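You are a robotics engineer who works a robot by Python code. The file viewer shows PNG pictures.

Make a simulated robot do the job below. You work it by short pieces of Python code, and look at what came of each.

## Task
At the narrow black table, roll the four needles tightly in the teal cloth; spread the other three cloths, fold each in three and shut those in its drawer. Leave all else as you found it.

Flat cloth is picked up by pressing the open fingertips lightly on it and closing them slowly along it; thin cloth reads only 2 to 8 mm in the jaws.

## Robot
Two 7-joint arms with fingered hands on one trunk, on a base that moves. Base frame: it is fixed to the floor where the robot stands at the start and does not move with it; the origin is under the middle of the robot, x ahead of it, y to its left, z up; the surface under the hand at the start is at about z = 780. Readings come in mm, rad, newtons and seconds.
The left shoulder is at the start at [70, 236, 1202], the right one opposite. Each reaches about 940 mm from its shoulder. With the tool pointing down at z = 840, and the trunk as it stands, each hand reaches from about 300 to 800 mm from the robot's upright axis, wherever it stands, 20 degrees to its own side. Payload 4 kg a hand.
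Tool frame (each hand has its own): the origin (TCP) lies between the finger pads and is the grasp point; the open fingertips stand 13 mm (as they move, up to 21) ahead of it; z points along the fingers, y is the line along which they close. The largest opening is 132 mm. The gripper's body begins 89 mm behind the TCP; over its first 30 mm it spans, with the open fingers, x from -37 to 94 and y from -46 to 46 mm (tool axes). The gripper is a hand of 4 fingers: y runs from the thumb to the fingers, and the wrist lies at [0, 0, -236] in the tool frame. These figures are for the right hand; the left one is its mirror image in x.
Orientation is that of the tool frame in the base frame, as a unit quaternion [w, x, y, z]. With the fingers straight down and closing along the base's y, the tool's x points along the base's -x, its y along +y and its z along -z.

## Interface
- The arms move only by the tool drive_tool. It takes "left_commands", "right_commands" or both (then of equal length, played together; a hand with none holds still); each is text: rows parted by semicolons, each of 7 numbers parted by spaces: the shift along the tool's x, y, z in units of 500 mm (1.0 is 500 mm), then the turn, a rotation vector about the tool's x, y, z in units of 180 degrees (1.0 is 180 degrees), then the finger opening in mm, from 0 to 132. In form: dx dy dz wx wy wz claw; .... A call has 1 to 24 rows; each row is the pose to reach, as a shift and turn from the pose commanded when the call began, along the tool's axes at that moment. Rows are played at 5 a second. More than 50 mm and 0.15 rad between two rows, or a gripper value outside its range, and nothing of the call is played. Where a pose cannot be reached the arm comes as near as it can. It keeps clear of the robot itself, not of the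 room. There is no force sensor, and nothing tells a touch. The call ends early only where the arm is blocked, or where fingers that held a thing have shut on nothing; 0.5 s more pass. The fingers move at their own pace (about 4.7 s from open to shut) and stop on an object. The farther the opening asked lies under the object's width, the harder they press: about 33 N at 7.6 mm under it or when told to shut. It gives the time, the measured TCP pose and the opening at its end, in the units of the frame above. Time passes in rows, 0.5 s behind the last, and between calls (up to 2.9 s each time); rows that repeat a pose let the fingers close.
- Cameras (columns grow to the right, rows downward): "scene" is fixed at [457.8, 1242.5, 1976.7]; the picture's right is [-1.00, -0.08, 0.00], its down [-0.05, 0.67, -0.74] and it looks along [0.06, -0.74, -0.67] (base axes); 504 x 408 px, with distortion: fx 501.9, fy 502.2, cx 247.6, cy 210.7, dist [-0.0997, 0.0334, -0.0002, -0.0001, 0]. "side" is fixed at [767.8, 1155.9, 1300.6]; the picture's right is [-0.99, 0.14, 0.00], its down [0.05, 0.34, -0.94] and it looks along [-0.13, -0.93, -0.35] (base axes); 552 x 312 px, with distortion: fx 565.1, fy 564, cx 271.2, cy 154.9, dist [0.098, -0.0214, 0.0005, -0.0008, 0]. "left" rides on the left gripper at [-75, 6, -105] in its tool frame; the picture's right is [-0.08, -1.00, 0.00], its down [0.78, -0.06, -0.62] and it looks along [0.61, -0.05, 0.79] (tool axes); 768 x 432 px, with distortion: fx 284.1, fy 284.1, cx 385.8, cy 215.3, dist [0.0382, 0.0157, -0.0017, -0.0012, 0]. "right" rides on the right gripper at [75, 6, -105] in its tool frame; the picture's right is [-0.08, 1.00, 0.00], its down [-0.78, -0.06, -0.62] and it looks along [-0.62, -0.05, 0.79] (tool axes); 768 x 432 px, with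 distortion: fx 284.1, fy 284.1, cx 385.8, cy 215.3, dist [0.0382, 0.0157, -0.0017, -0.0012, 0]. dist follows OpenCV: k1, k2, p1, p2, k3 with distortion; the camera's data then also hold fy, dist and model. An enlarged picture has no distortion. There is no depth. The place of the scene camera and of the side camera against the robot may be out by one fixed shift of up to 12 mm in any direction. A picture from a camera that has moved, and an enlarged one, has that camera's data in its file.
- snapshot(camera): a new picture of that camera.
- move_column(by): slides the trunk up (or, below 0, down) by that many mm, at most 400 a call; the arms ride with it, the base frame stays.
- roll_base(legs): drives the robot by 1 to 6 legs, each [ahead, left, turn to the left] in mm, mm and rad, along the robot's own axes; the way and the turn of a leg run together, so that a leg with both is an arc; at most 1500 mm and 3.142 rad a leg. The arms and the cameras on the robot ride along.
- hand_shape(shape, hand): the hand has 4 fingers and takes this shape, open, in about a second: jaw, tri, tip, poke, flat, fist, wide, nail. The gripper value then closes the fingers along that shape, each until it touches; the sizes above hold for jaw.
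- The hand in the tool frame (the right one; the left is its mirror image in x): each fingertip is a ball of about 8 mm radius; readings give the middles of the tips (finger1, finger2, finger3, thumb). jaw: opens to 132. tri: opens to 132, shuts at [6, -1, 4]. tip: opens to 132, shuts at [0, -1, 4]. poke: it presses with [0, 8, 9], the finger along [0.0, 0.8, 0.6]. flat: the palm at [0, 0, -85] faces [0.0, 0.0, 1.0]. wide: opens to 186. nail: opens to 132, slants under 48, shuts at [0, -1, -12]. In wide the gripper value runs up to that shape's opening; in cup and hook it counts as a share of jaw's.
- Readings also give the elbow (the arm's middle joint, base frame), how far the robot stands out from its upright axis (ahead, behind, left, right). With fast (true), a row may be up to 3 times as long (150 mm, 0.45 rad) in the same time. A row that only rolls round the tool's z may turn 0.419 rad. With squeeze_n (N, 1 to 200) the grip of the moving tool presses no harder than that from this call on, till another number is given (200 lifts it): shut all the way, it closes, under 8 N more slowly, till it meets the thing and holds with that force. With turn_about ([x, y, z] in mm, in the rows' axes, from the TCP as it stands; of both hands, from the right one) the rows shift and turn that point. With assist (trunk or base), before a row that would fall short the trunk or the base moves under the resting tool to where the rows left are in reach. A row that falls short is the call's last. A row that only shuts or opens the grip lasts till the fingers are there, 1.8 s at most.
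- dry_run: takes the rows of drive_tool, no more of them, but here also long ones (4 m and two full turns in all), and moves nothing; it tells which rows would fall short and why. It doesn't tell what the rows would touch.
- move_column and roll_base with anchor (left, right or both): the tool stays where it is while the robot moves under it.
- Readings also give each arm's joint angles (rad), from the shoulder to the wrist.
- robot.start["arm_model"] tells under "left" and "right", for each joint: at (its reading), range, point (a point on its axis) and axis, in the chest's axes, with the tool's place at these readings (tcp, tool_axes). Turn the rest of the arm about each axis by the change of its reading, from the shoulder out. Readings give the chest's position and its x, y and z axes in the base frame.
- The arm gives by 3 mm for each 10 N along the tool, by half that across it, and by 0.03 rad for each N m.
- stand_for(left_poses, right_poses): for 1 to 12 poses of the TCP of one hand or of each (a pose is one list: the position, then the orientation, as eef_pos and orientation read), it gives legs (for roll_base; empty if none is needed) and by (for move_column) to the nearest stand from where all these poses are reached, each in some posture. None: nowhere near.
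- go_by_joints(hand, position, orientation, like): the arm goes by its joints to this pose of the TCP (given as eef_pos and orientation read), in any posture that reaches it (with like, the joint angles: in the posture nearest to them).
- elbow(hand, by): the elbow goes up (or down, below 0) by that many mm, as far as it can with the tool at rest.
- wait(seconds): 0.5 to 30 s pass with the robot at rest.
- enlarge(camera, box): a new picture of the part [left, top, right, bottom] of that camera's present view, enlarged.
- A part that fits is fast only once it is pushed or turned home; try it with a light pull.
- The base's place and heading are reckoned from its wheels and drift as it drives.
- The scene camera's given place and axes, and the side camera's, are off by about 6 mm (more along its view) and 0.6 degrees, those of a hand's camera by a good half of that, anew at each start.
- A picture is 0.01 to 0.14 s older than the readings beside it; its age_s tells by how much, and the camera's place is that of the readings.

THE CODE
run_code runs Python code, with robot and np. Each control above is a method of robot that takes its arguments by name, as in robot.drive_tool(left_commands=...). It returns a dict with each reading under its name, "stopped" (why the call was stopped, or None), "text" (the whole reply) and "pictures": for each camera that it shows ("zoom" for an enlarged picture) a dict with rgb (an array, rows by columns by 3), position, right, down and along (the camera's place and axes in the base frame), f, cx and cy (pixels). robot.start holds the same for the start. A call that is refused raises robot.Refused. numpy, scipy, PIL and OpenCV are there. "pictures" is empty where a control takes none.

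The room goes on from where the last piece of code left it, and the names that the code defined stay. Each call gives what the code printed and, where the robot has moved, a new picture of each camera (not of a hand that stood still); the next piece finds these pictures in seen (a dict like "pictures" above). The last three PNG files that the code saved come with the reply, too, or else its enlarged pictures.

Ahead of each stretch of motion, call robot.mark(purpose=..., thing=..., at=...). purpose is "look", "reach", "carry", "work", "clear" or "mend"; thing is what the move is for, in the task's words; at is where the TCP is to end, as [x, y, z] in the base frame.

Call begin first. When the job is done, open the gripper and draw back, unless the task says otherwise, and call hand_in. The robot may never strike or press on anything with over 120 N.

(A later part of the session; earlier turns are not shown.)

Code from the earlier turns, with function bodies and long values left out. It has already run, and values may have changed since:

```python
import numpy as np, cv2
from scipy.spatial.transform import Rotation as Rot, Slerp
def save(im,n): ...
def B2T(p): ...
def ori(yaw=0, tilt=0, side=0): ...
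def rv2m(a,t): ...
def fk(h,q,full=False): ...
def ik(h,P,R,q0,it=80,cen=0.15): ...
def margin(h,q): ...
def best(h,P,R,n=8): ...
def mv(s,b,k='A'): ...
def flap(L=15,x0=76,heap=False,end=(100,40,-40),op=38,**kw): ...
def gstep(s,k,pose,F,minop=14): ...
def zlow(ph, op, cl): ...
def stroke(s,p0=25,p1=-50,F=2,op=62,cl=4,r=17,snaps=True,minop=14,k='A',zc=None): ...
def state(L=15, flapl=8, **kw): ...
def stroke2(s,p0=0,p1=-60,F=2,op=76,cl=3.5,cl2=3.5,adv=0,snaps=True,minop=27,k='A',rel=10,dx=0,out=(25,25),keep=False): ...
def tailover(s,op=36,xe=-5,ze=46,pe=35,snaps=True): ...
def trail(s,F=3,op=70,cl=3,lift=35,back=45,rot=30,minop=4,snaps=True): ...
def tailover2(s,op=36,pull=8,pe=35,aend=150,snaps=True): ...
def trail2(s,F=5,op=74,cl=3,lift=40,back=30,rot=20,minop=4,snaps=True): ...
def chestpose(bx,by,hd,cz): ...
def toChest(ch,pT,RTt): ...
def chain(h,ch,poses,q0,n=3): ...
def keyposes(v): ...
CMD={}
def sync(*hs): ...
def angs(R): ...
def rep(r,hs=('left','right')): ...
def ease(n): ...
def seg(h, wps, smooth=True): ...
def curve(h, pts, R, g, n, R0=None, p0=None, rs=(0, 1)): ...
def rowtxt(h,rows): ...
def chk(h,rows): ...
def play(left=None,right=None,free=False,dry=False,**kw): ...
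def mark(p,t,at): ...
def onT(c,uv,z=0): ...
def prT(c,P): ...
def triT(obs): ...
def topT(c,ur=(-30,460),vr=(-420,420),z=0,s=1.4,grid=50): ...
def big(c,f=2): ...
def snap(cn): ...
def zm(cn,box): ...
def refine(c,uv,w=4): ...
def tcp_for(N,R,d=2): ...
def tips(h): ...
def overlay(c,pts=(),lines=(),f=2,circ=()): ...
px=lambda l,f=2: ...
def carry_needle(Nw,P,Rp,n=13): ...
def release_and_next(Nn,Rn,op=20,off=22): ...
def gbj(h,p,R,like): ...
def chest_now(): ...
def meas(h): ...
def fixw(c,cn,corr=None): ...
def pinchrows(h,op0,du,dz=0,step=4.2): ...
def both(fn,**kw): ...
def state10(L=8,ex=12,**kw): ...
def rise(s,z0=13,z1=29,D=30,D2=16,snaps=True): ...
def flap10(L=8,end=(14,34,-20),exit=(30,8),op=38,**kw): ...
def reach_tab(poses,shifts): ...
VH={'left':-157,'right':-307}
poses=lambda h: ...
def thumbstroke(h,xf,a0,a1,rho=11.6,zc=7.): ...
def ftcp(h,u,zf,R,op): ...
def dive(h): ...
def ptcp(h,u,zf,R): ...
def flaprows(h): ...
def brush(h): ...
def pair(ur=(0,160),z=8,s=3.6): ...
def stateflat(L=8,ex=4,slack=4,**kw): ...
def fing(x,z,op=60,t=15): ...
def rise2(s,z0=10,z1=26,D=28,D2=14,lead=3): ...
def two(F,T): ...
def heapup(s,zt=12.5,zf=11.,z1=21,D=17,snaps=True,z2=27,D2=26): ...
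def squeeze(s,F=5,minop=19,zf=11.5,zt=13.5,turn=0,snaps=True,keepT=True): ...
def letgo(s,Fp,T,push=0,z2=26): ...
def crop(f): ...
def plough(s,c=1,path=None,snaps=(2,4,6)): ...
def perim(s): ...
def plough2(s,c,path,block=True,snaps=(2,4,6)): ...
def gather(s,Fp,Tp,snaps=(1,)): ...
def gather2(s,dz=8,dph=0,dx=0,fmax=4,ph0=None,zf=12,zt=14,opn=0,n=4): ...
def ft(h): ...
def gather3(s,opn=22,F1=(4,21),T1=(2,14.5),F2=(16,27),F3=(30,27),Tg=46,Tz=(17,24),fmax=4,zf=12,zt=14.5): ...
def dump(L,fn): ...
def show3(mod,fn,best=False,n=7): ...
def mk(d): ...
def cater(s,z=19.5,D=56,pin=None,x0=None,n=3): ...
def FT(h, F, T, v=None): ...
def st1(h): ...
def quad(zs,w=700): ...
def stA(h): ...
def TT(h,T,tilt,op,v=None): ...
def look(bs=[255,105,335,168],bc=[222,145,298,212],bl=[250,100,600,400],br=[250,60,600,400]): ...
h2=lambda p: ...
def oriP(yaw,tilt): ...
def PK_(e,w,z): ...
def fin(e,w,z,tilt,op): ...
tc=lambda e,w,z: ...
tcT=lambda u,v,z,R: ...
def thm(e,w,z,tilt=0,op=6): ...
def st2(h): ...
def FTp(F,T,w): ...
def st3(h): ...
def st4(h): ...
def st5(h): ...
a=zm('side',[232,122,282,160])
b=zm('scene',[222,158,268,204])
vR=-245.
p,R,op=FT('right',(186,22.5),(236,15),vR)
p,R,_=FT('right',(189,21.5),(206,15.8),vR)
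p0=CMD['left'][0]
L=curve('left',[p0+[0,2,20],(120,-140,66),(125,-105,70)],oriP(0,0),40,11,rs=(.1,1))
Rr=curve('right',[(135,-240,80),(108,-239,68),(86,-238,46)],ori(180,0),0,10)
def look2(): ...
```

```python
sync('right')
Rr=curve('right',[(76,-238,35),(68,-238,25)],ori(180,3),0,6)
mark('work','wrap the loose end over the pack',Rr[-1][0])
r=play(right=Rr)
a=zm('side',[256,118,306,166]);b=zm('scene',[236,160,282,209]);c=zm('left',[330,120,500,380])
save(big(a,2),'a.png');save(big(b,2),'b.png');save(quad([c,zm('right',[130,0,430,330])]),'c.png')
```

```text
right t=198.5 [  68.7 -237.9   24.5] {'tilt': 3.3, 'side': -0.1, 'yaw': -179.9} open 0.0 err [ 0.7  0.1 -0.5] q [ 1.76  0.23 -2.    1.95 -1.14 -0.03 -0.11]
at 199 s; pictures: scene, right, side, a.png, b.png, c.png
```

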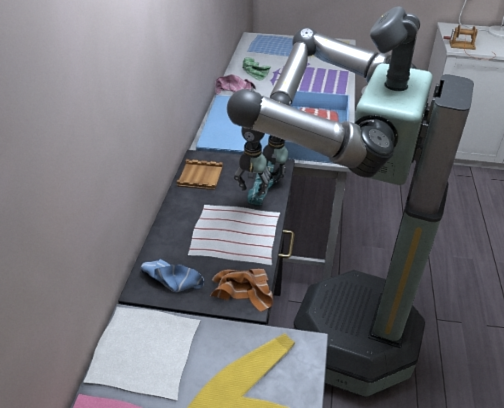

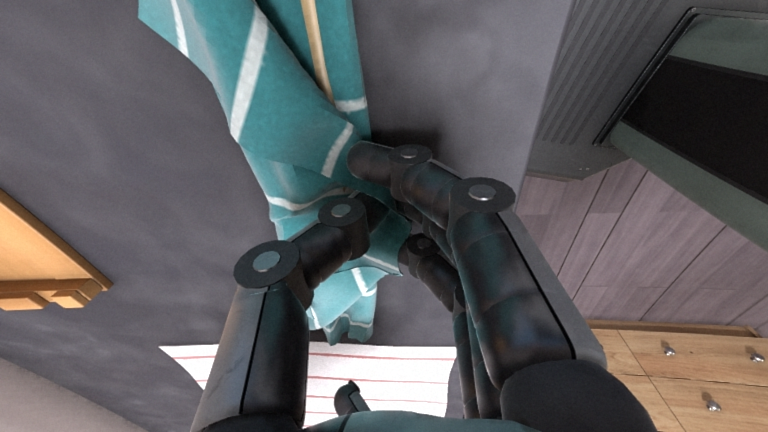

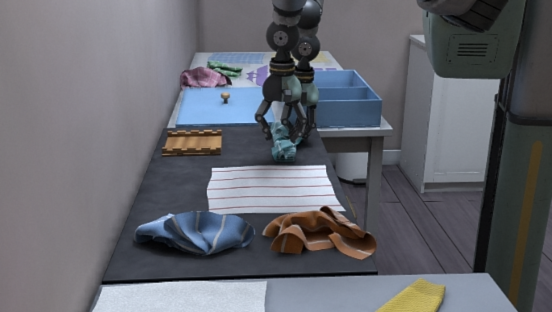

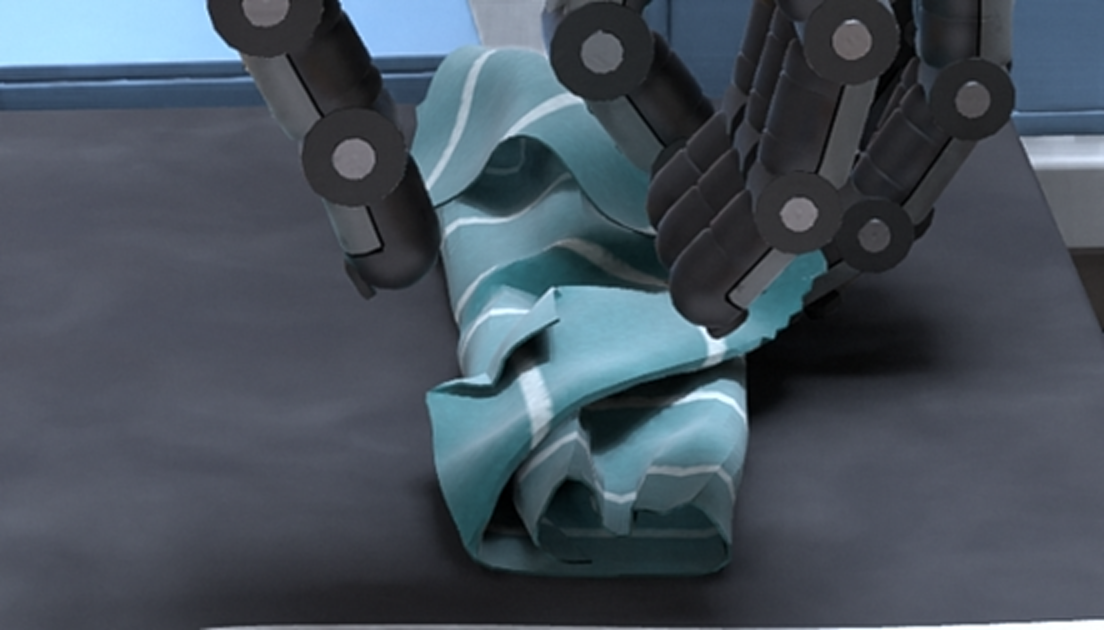

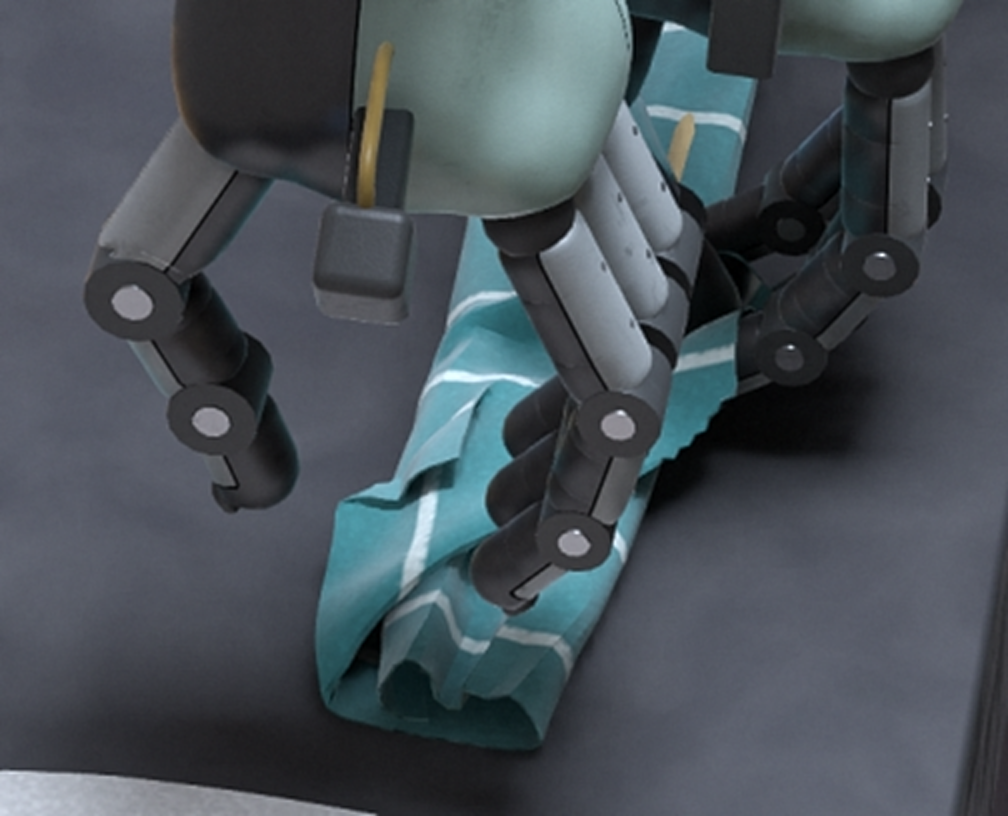

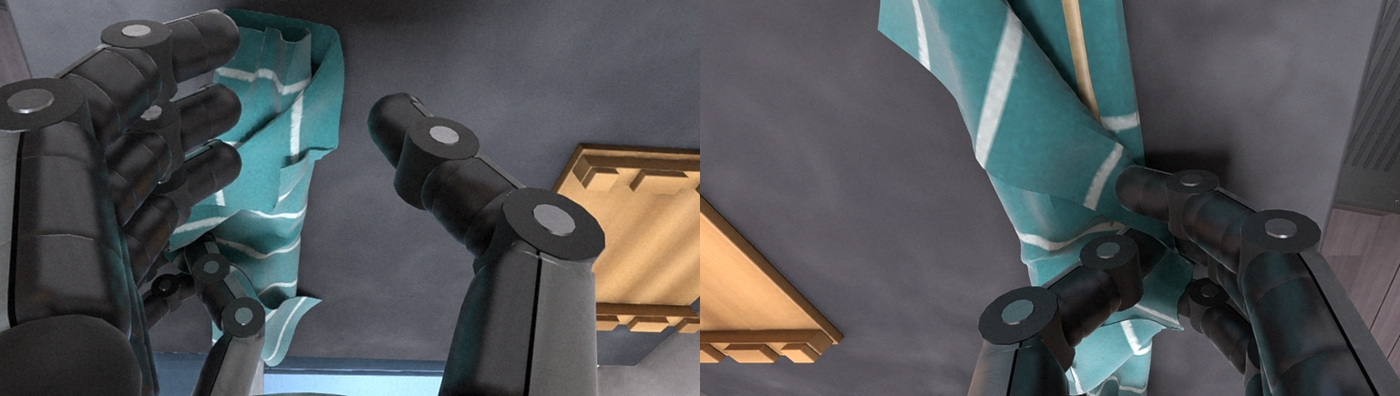

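```python
for n,pa,pb in(('cornerL',(429,393),(338,502)),('p2',(490,380),(395,488)),('p3',(557,320),(462,455)),('stripe end',(527,366),(432,493)),('stripe fold',(543,440),(408,590)),('edge bottom',(475,560),(326,706)),('kink',(822,255),(737,315))):
    print(n,triT([(a,h2(pa)),(b,h2(pb))]))
cr=snap('right');save(cr['rgb'],'a.png');save(big(zm('right',[230,0,400,130]),1.5),'b.png')
```

```text
cornerL (array([ 143.8, -154.4,   18.3]), [0.3, 0.3])
p2 (array([ 131.8, -160.5,   18.7]), [0.6, 0.6])
p3 (array([ 117.9, -161.1,   30.1]), [0.4, 0.4])
stripe end (array([ 123.9, -156.6,   22.2]), [0.5, 0.5])
stripe fold (array([ 123.7, -127.1,   18.2]), [0.3, 0.3])
edge bottom (array([ 138. , -103.7,    3. ]), [0.2, 0.2])
kink (array([  62.4, -227.7,   21.7]), [3.6, 3.6])
at 199 s; pictures: a.png, b.png
```

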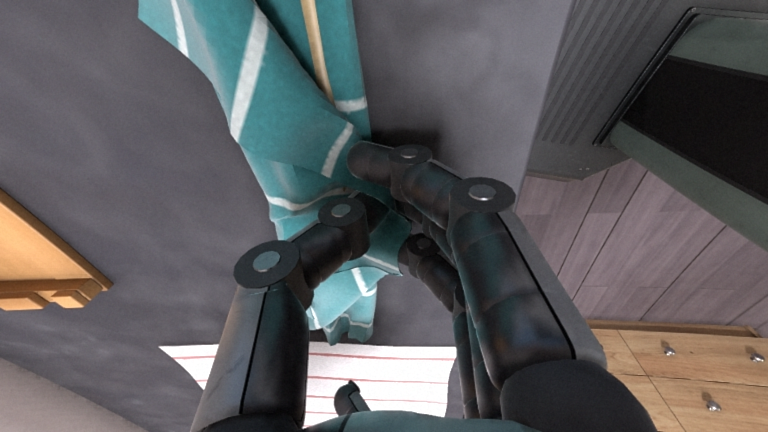

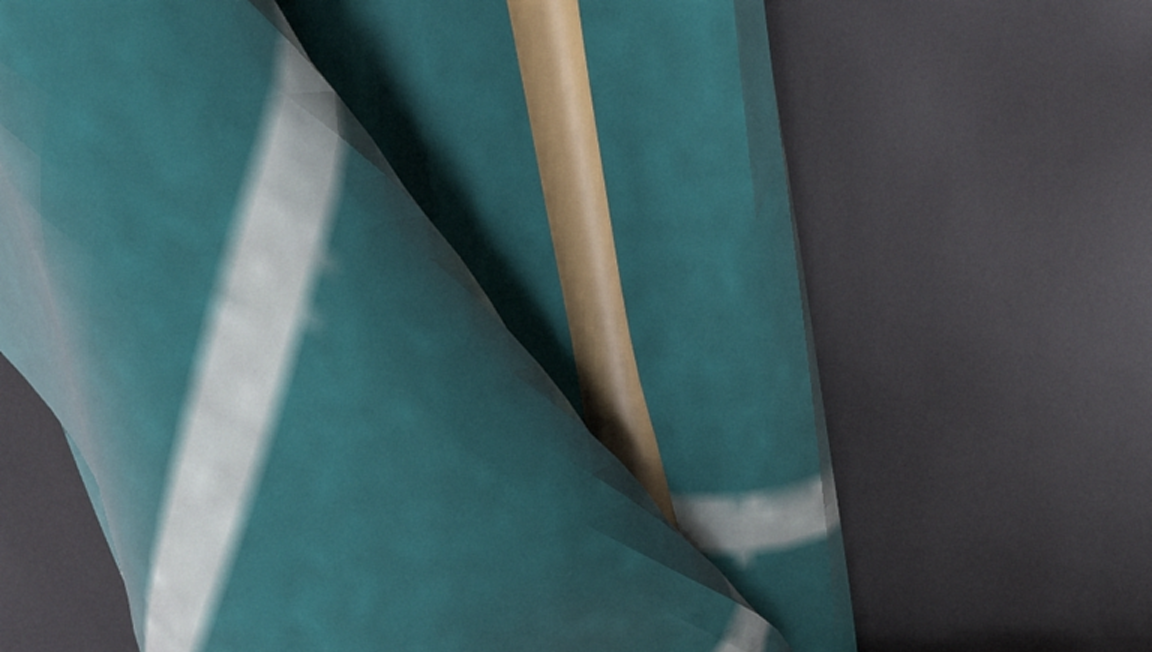

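```python
import inspect
cl=snap('left');cr=snap('right')
for h in VH: print(h,meas(h)[0].round(1),tips(h).round(1).tolist())
save(np.vstack([big(cl),big(cr)]),'a.png')
save(quad([zm('side',[256,118,306,166]),zm('scene',[236,160,282,209]),zm('side',[200,80,400,200]),zm('scene',[130,130,330,260])]),'b.png')
save(np.hstack([topT(cl,(20,220),(-330,-60),12,2.8,10),topT(cr,(20,220),(-420,-150),12,2.8,10)]),'pair.png')
```

```text
left [ 124.2 -104.8   70.7] [[95.7, -82.3, 65.1], [96.8, -104.7, 65.9], [96.0, -128.4, 66.2], [154.6, -105.0, 66.6]]
right [  68.7 -237.9   24.5] [[76.7, -260.0, 22.7], [59.8, -238.0, 16.4], [69.7, -214.5, 21.4], [77.1, -237.4, 20.3]]
at 199 s; pictures: a.png, b.png, pair.png
```

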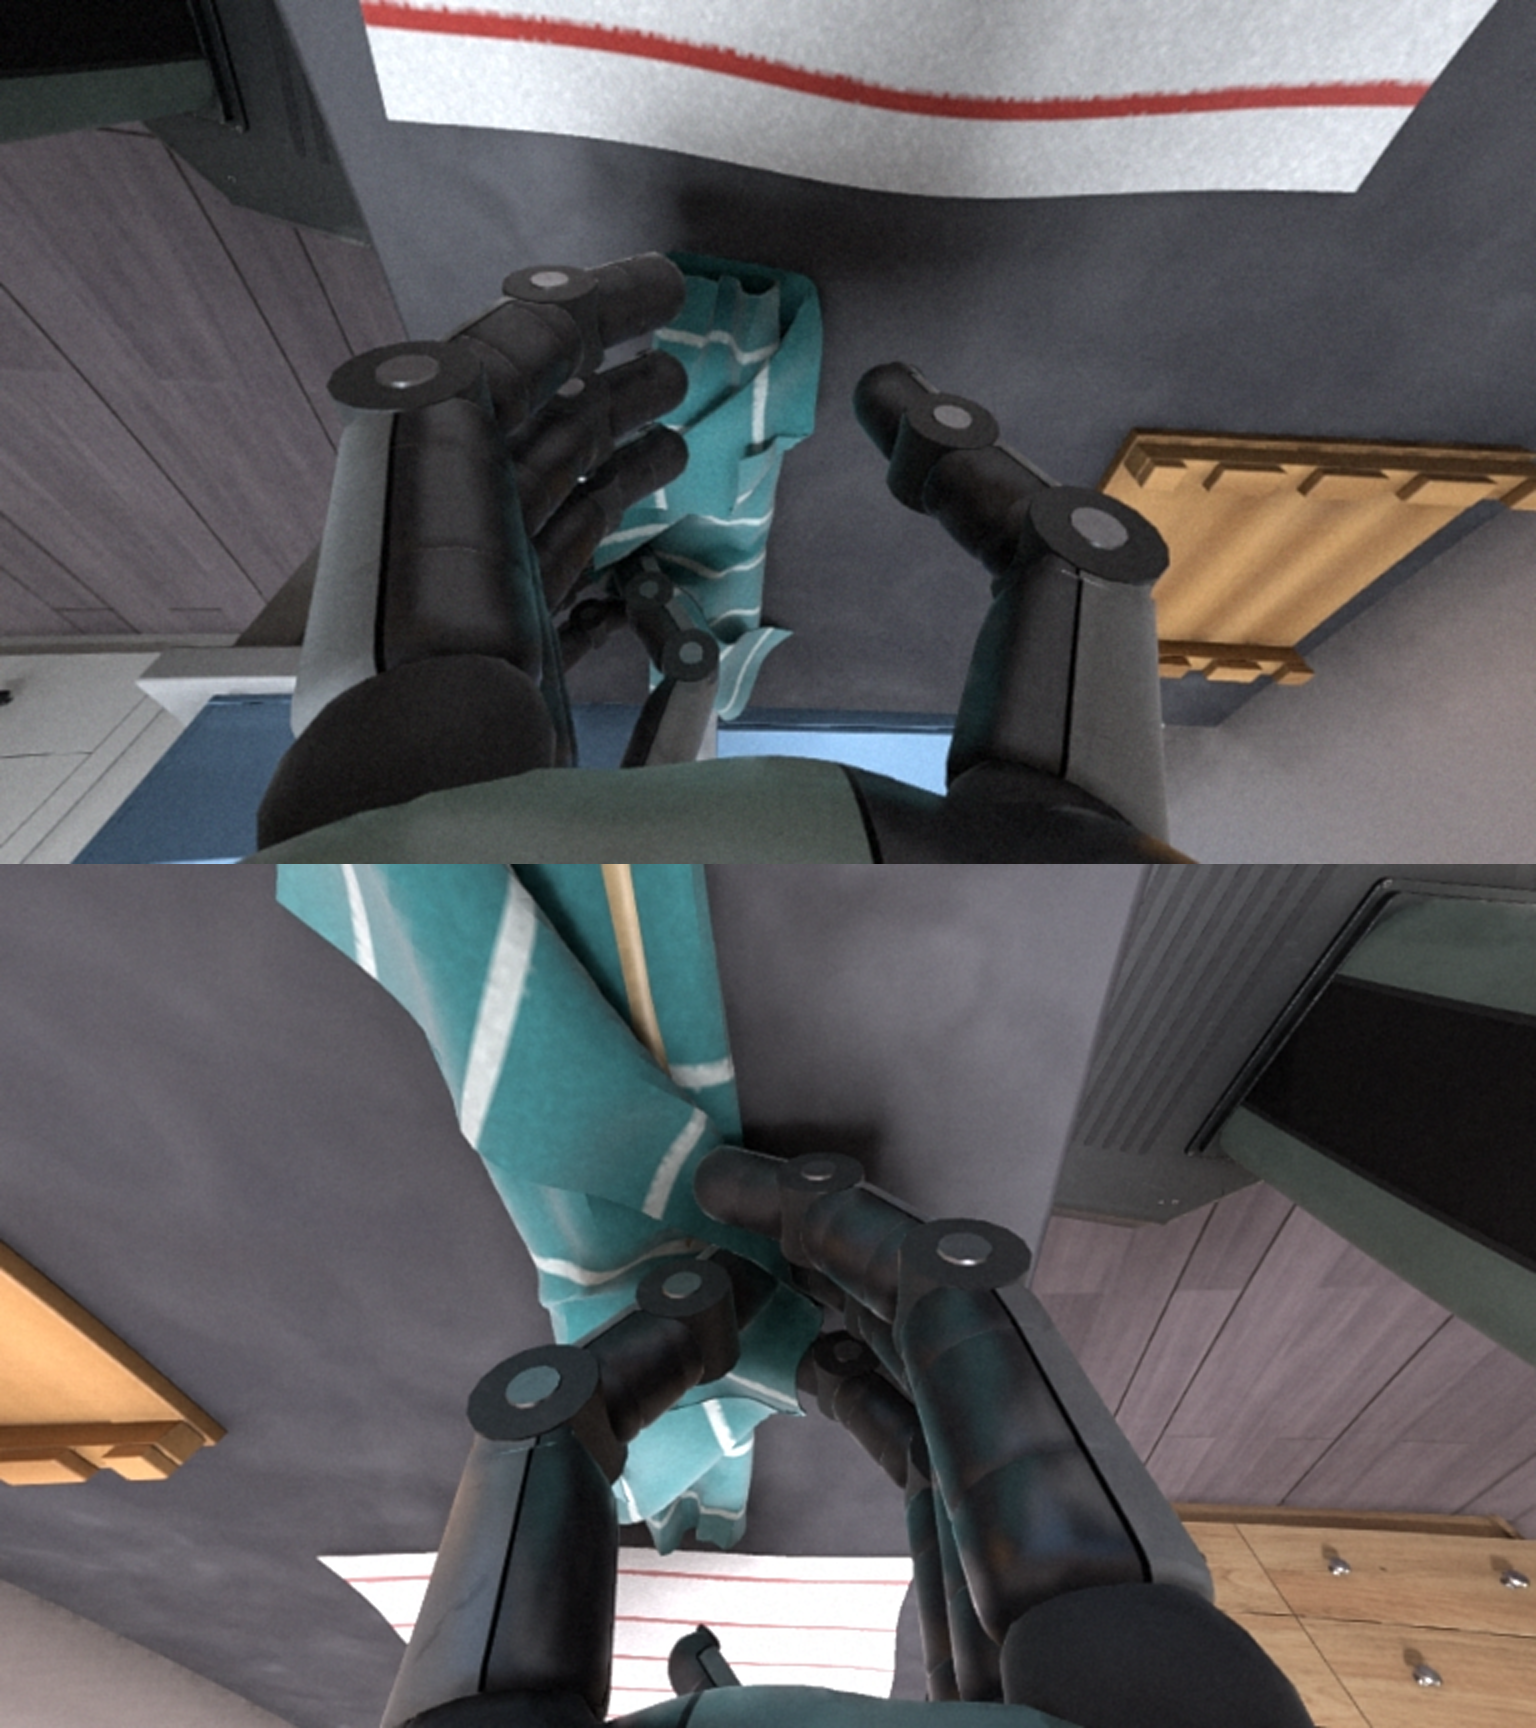

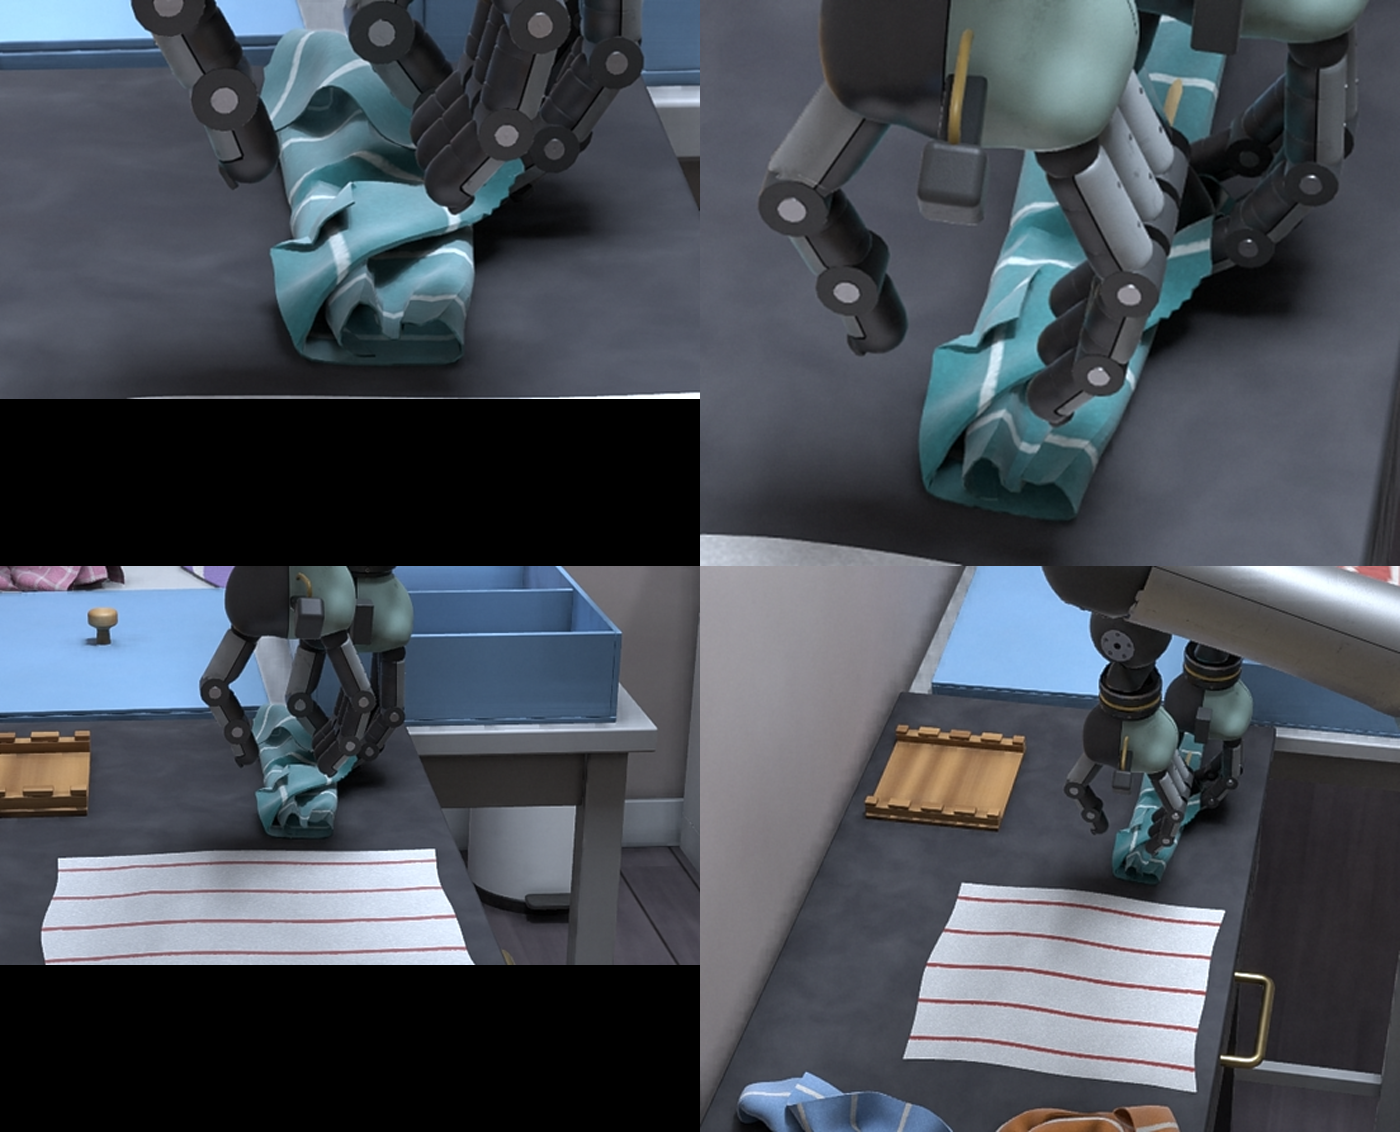

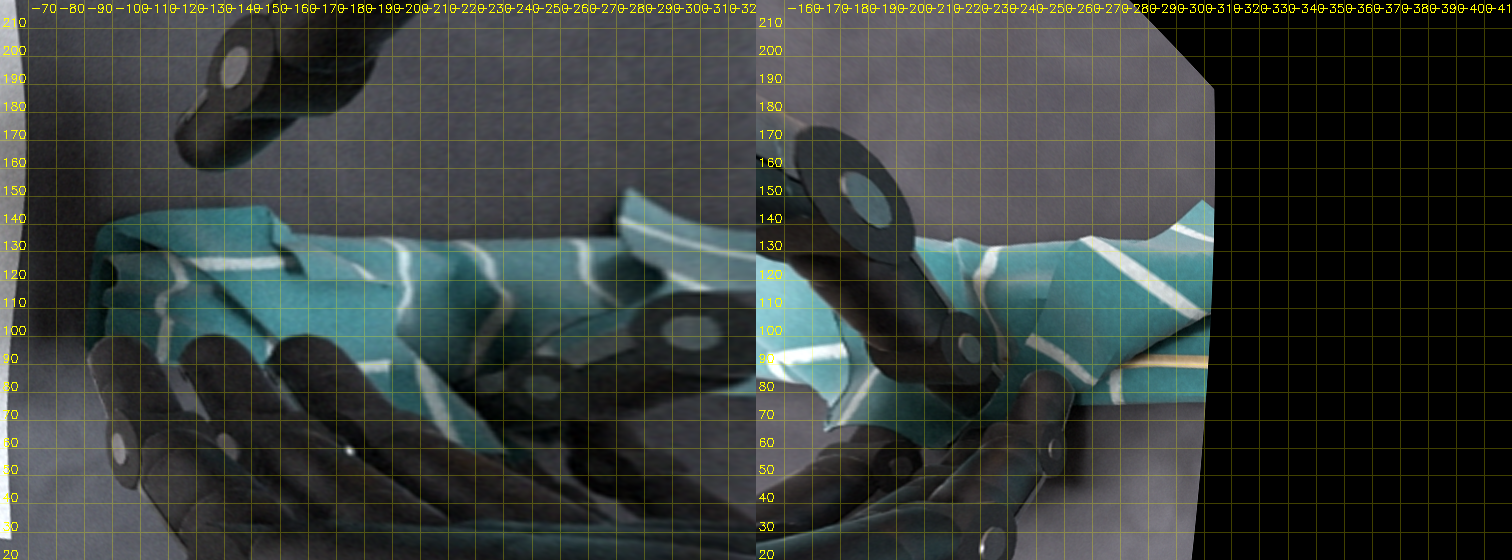

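```python
zl=zm('left',[300,110,440,290]);zl2=zm('left',[320,270,420,380]);zr=zm('right',[110,0,400,200]);zs=zm('side',[266,116,304,164])
print([z['rgb'].shape for z in(zl,zl2,zr,zs)])
save(quad([zl,zl2],760),'a.png');save(quad([zr,zs],760),'b.png')
print(triT([(cl,h2((793,633))),(cr,h2((277,900-864)))]))
```

```text
[(435, 768, 3), (435, 768, 3), (435, 768, 3), (315, 552, 3)]
(array([ 157.3, -308.5,   -1.4]), [1.3, 1.3])
at 199 s; pictures: a.png, b.png
```

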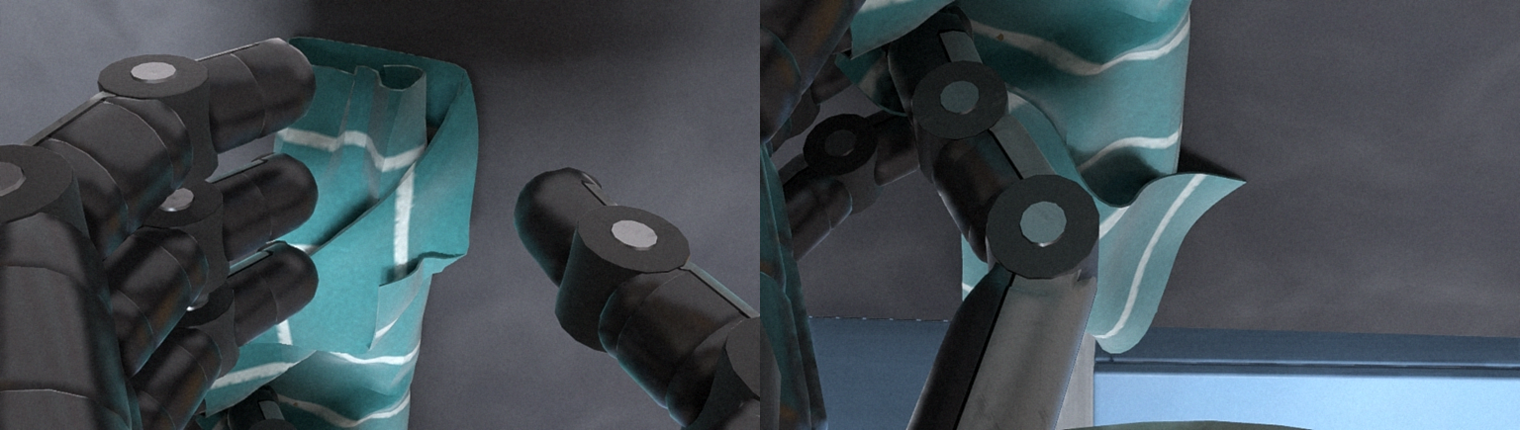

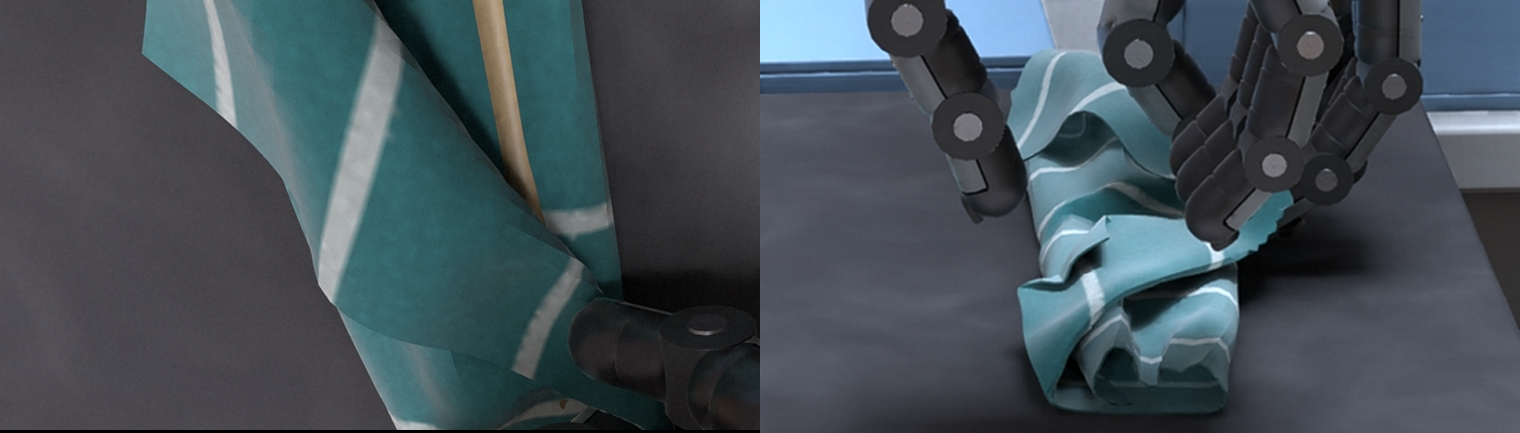

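```python
def FT3(F,T,side=0):
    # pose from 3D centres of finger2 and thumb; side>0: fingers point to the left of the finger->thumb line
    F=np.array(F,float);T=np.array(T,float);d=F-T;D=np.linalg.norm(d);w=np.sqrt(D*D-1);op=w-18
    y0=d/D;z0=np.array([0,0,-1.]);z0=z0-(z0@y0)*y0;z0/=np.linalg.norm(z0)
    z0=Rot.from_rotvec(-y0*np.radians(side)).apply(z0);a=np.arcsin(1/D)
    y=y0*np.cos(a)-z0*np.sin(a);z=z0*np.cos(a)+y0*np.sin(a);R=np.c_[np.cross(y,z),y,z]
    return F-R@np.array([0,8+op/2,5.]),R,float(max(op,0))
def ev(a): return np.array([np.cos(np.radians(a)),np.sin(np.radians(a)),0])
Z=np.array([0,0,1.])
F0=np.array([111,-135,0.]);e=ev(-30)
G=lambda zf,s,zt,sd=-8:FT3(F0+Z*zf,F0+e*s+Z*zt,sd)
p,R,op=G(29,57,14);print(p,R.round(2),op)
ap=curve('left',[p+Z*22+np.array([0,3,0]),p],R,op,9,rs=(0,.8))
cl_=[G(28,52,13.5),G(28,47,13.5),G(28,42,13.5),G(28,38,15),G(28,35.5,20),G(28,32,25),G(28,27,28),G(28.5,22,29),G(29,18.1,29.5)]
play(left=ap+cl_,dry=True)
```

```text
[ 136.208 -148.828   26.06 ] [[-0.46 -0.83 -0.3 ]
 [-0.88  0.48  0.01]
 [ 0.13  0.27 -0.95]] 40.93216439263028
{'left': array([10.005,  0.125])} 18
every row is in reach
left fingertips at the last pose, as now bent (base frame): [[538.0, -131.0, 823.0], [525.0, -150.0, 826.0], [512.0, -168.0, 829.0], [572.0, -183.0, 826.0]]
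at 199 s; pictures: scene, side
```

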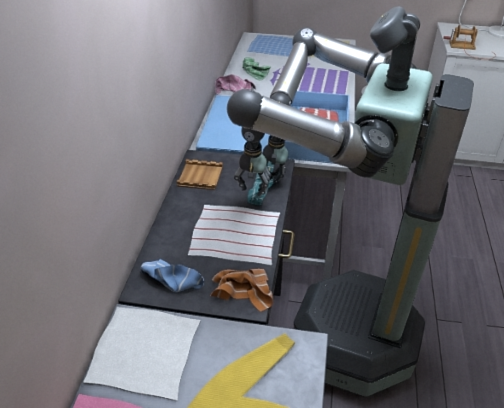

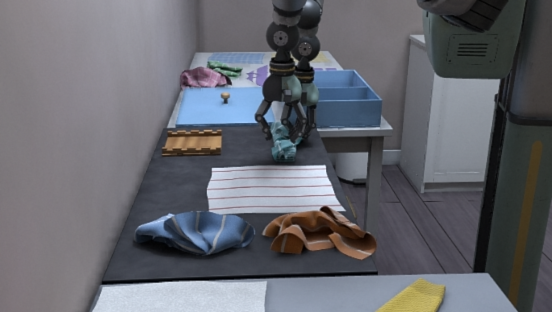

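```python
mark('reach','teal cloth, left corner',p)
play(left=ap)
print(tips('left').round(1))
save(quad([zm('left',[280,130,520,330]),zm('right',[260,200,460,400]),zm('side',[256,118,306,166]),zm('scene',[236,160,282,209])]),'z.png')
```

```text
left t=200.6 [ 135.7 -148.2   26.5] {'tilt': -17.6, 'side': 0.5, 'yaw': 150.0} open 40.0 err [-0.5  0.6  0.4] q [ 1.82  0.26 -2.2   1.6  -1.01  0.53 -0.52]
[[ 120.7 -114.6   25.8]
 [ 111.5 -134.8   29.3]
 [ 100.  -154.3   32.2]
 [ 159.7 -163.    14.4]]
at 201 s; pictures: scene, left, side, z.png
```

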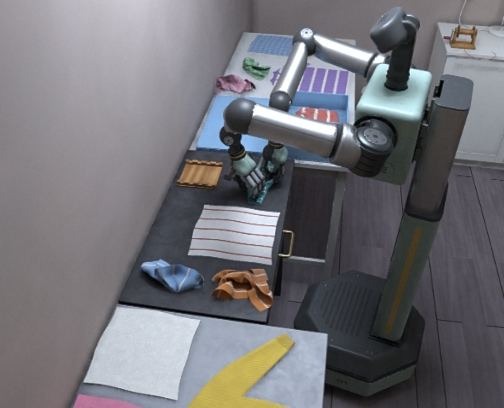

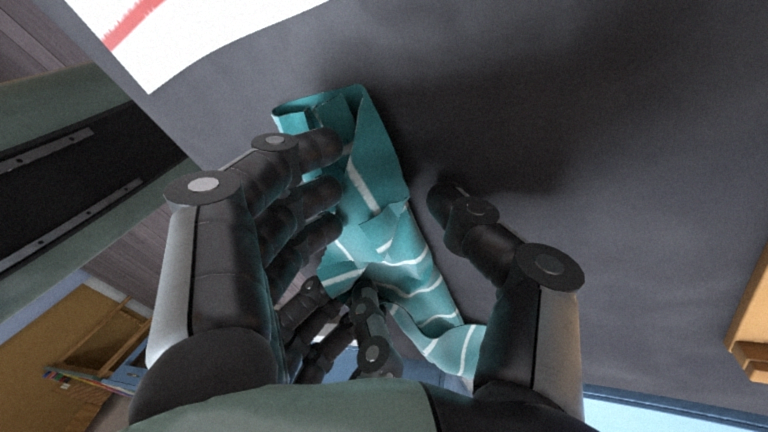

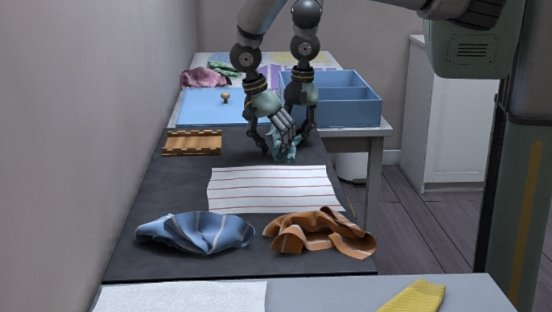

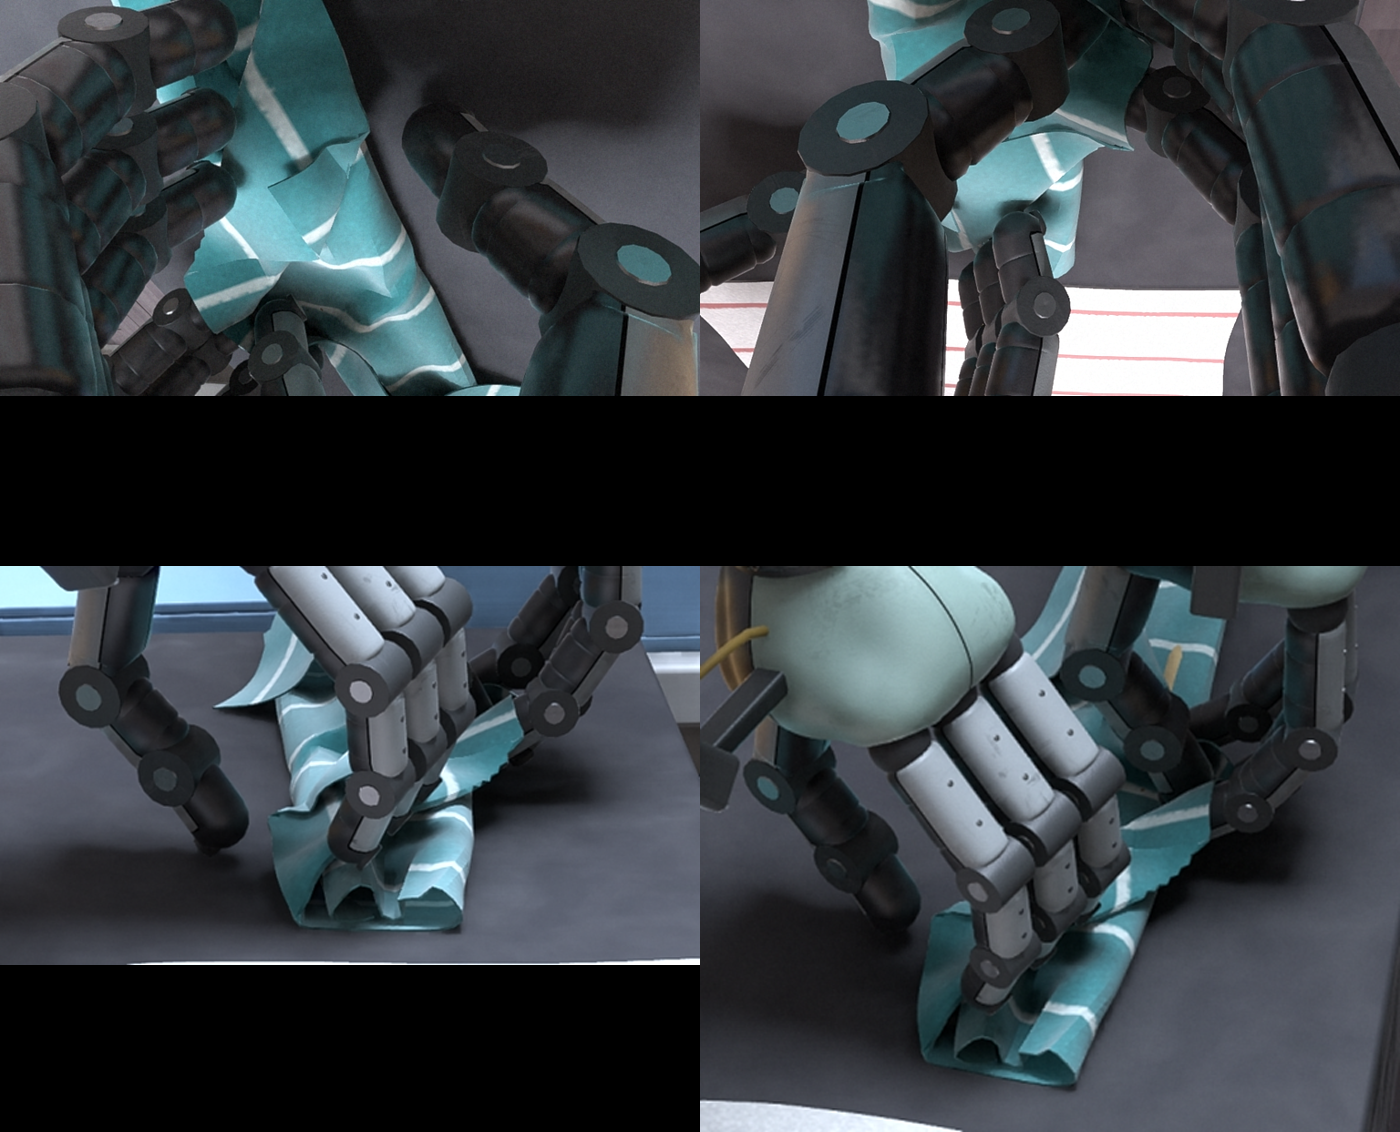

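```python
mark('work','teal cloth, left corner',cl_[-1][0])
play(left=cl_[:5],squeeze_n=12)
print(tips('left').round(1))
save(quad([zm('left',[300,150,480,310]),zm('right',[260,200,460,400]),zm('side',[256,122,306,166]),zm('scene',[236,170,282,209])]),'z.png')
```

```text
left t=202.2 [ 126.9 -143.5   28.7] {'tilt': -16.4, 'side': -0.2, 'yaw': 149.8} open 15.9 err [ 0.1 -0.1  0.1] q [ 1.83  0.3  -2.19  1.67 -1.    0.48 -0.49]
[[ 127.1 -118.2   26.1]
 [ 115.5 -137.1   29. ]
 [ 104.5 -157.4   31.8]
 [ 133.9 -147.1   28.2]]
at 203 s; pictures: scene, left, side, z.png
```

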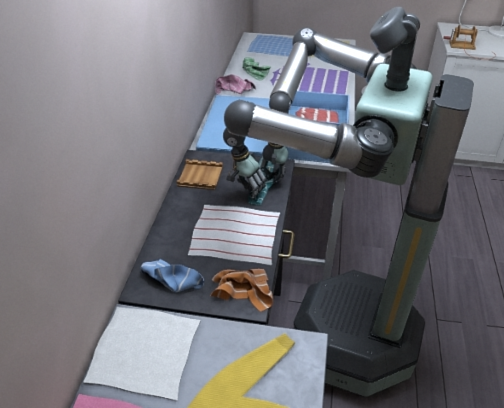

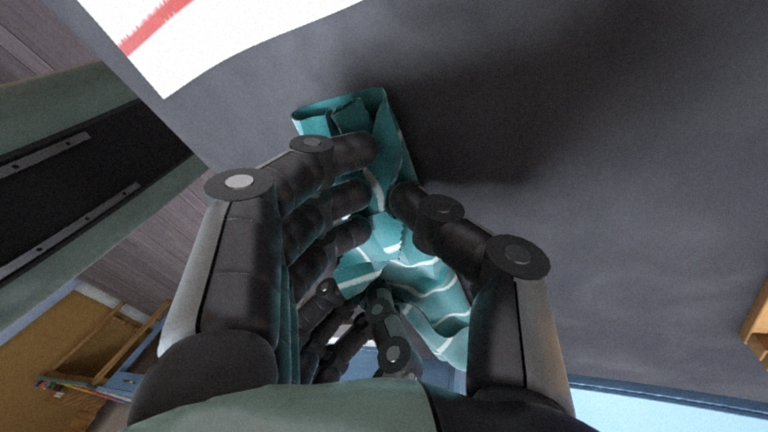

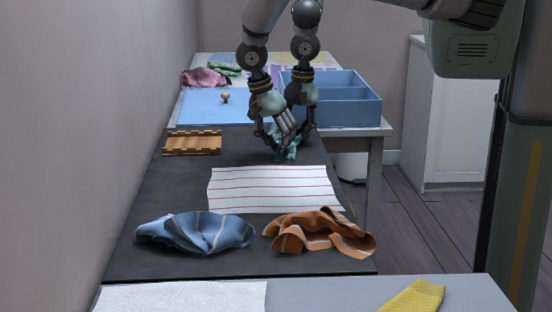

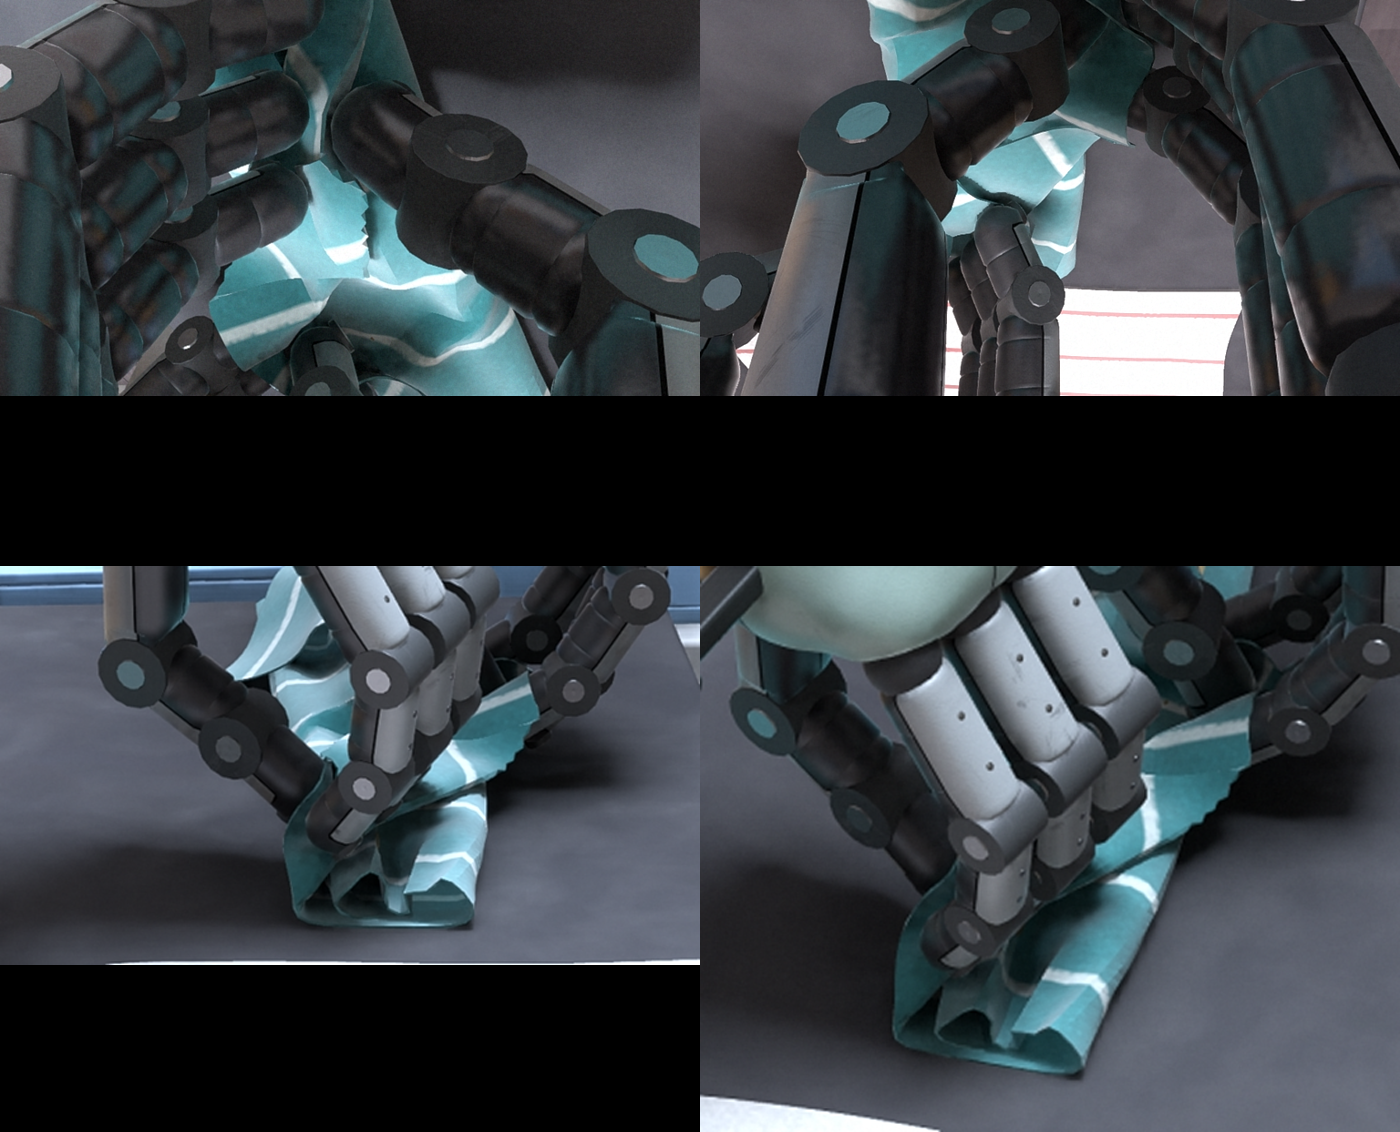

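```python
def RY(yaw,tilt,side=0): return Rot.from_rotvec([0,0,np.radians(yaw)]).as_matrix()@ori(180,tilt,side)
Ra=RY(-30,-10,-8);Rb=RY(-25,6,-6)
r1=seg('left',[(tcT(123,-141,30,Ra),Ra,0,3)])
r2=curve('left',[tcT(113,-134,37,Rb),tcT(97,-121,33,Rb)],Rb,0,8,R0=Ra,p0=r1[-1][0])
mark('work','teal cloth, left corner',r2[-1][0])
play(left=r1+r2,squeeze_n=12)
print(tips('left').round(1))
save(quad([zm('left',[280,110,520,330]),zm('right',[260,200,460,400]),zm('side',[256,122,306,166]),zm('scene',[236,170,282,209])]),'z.png')
```

```text
left t=205.3 [  95.9 -119.7   38. ] {'tilt': 3.0, 'side': -8.3, 'yaw': 155.6} open 0.5 err [0.1 0.2 0.2] q [ 1.89  0.5  -2.16  2.16 -0.93 -0.09 -0.2 ]
[[ 104.1  -98.5   32. ]
 [  84.3 -114.7   31.1]
 [  83.3 -139.5   37.3]
 [  99.9 -121.    37.5]]
at 205 s; pictures: scene, left, side, z.png
```

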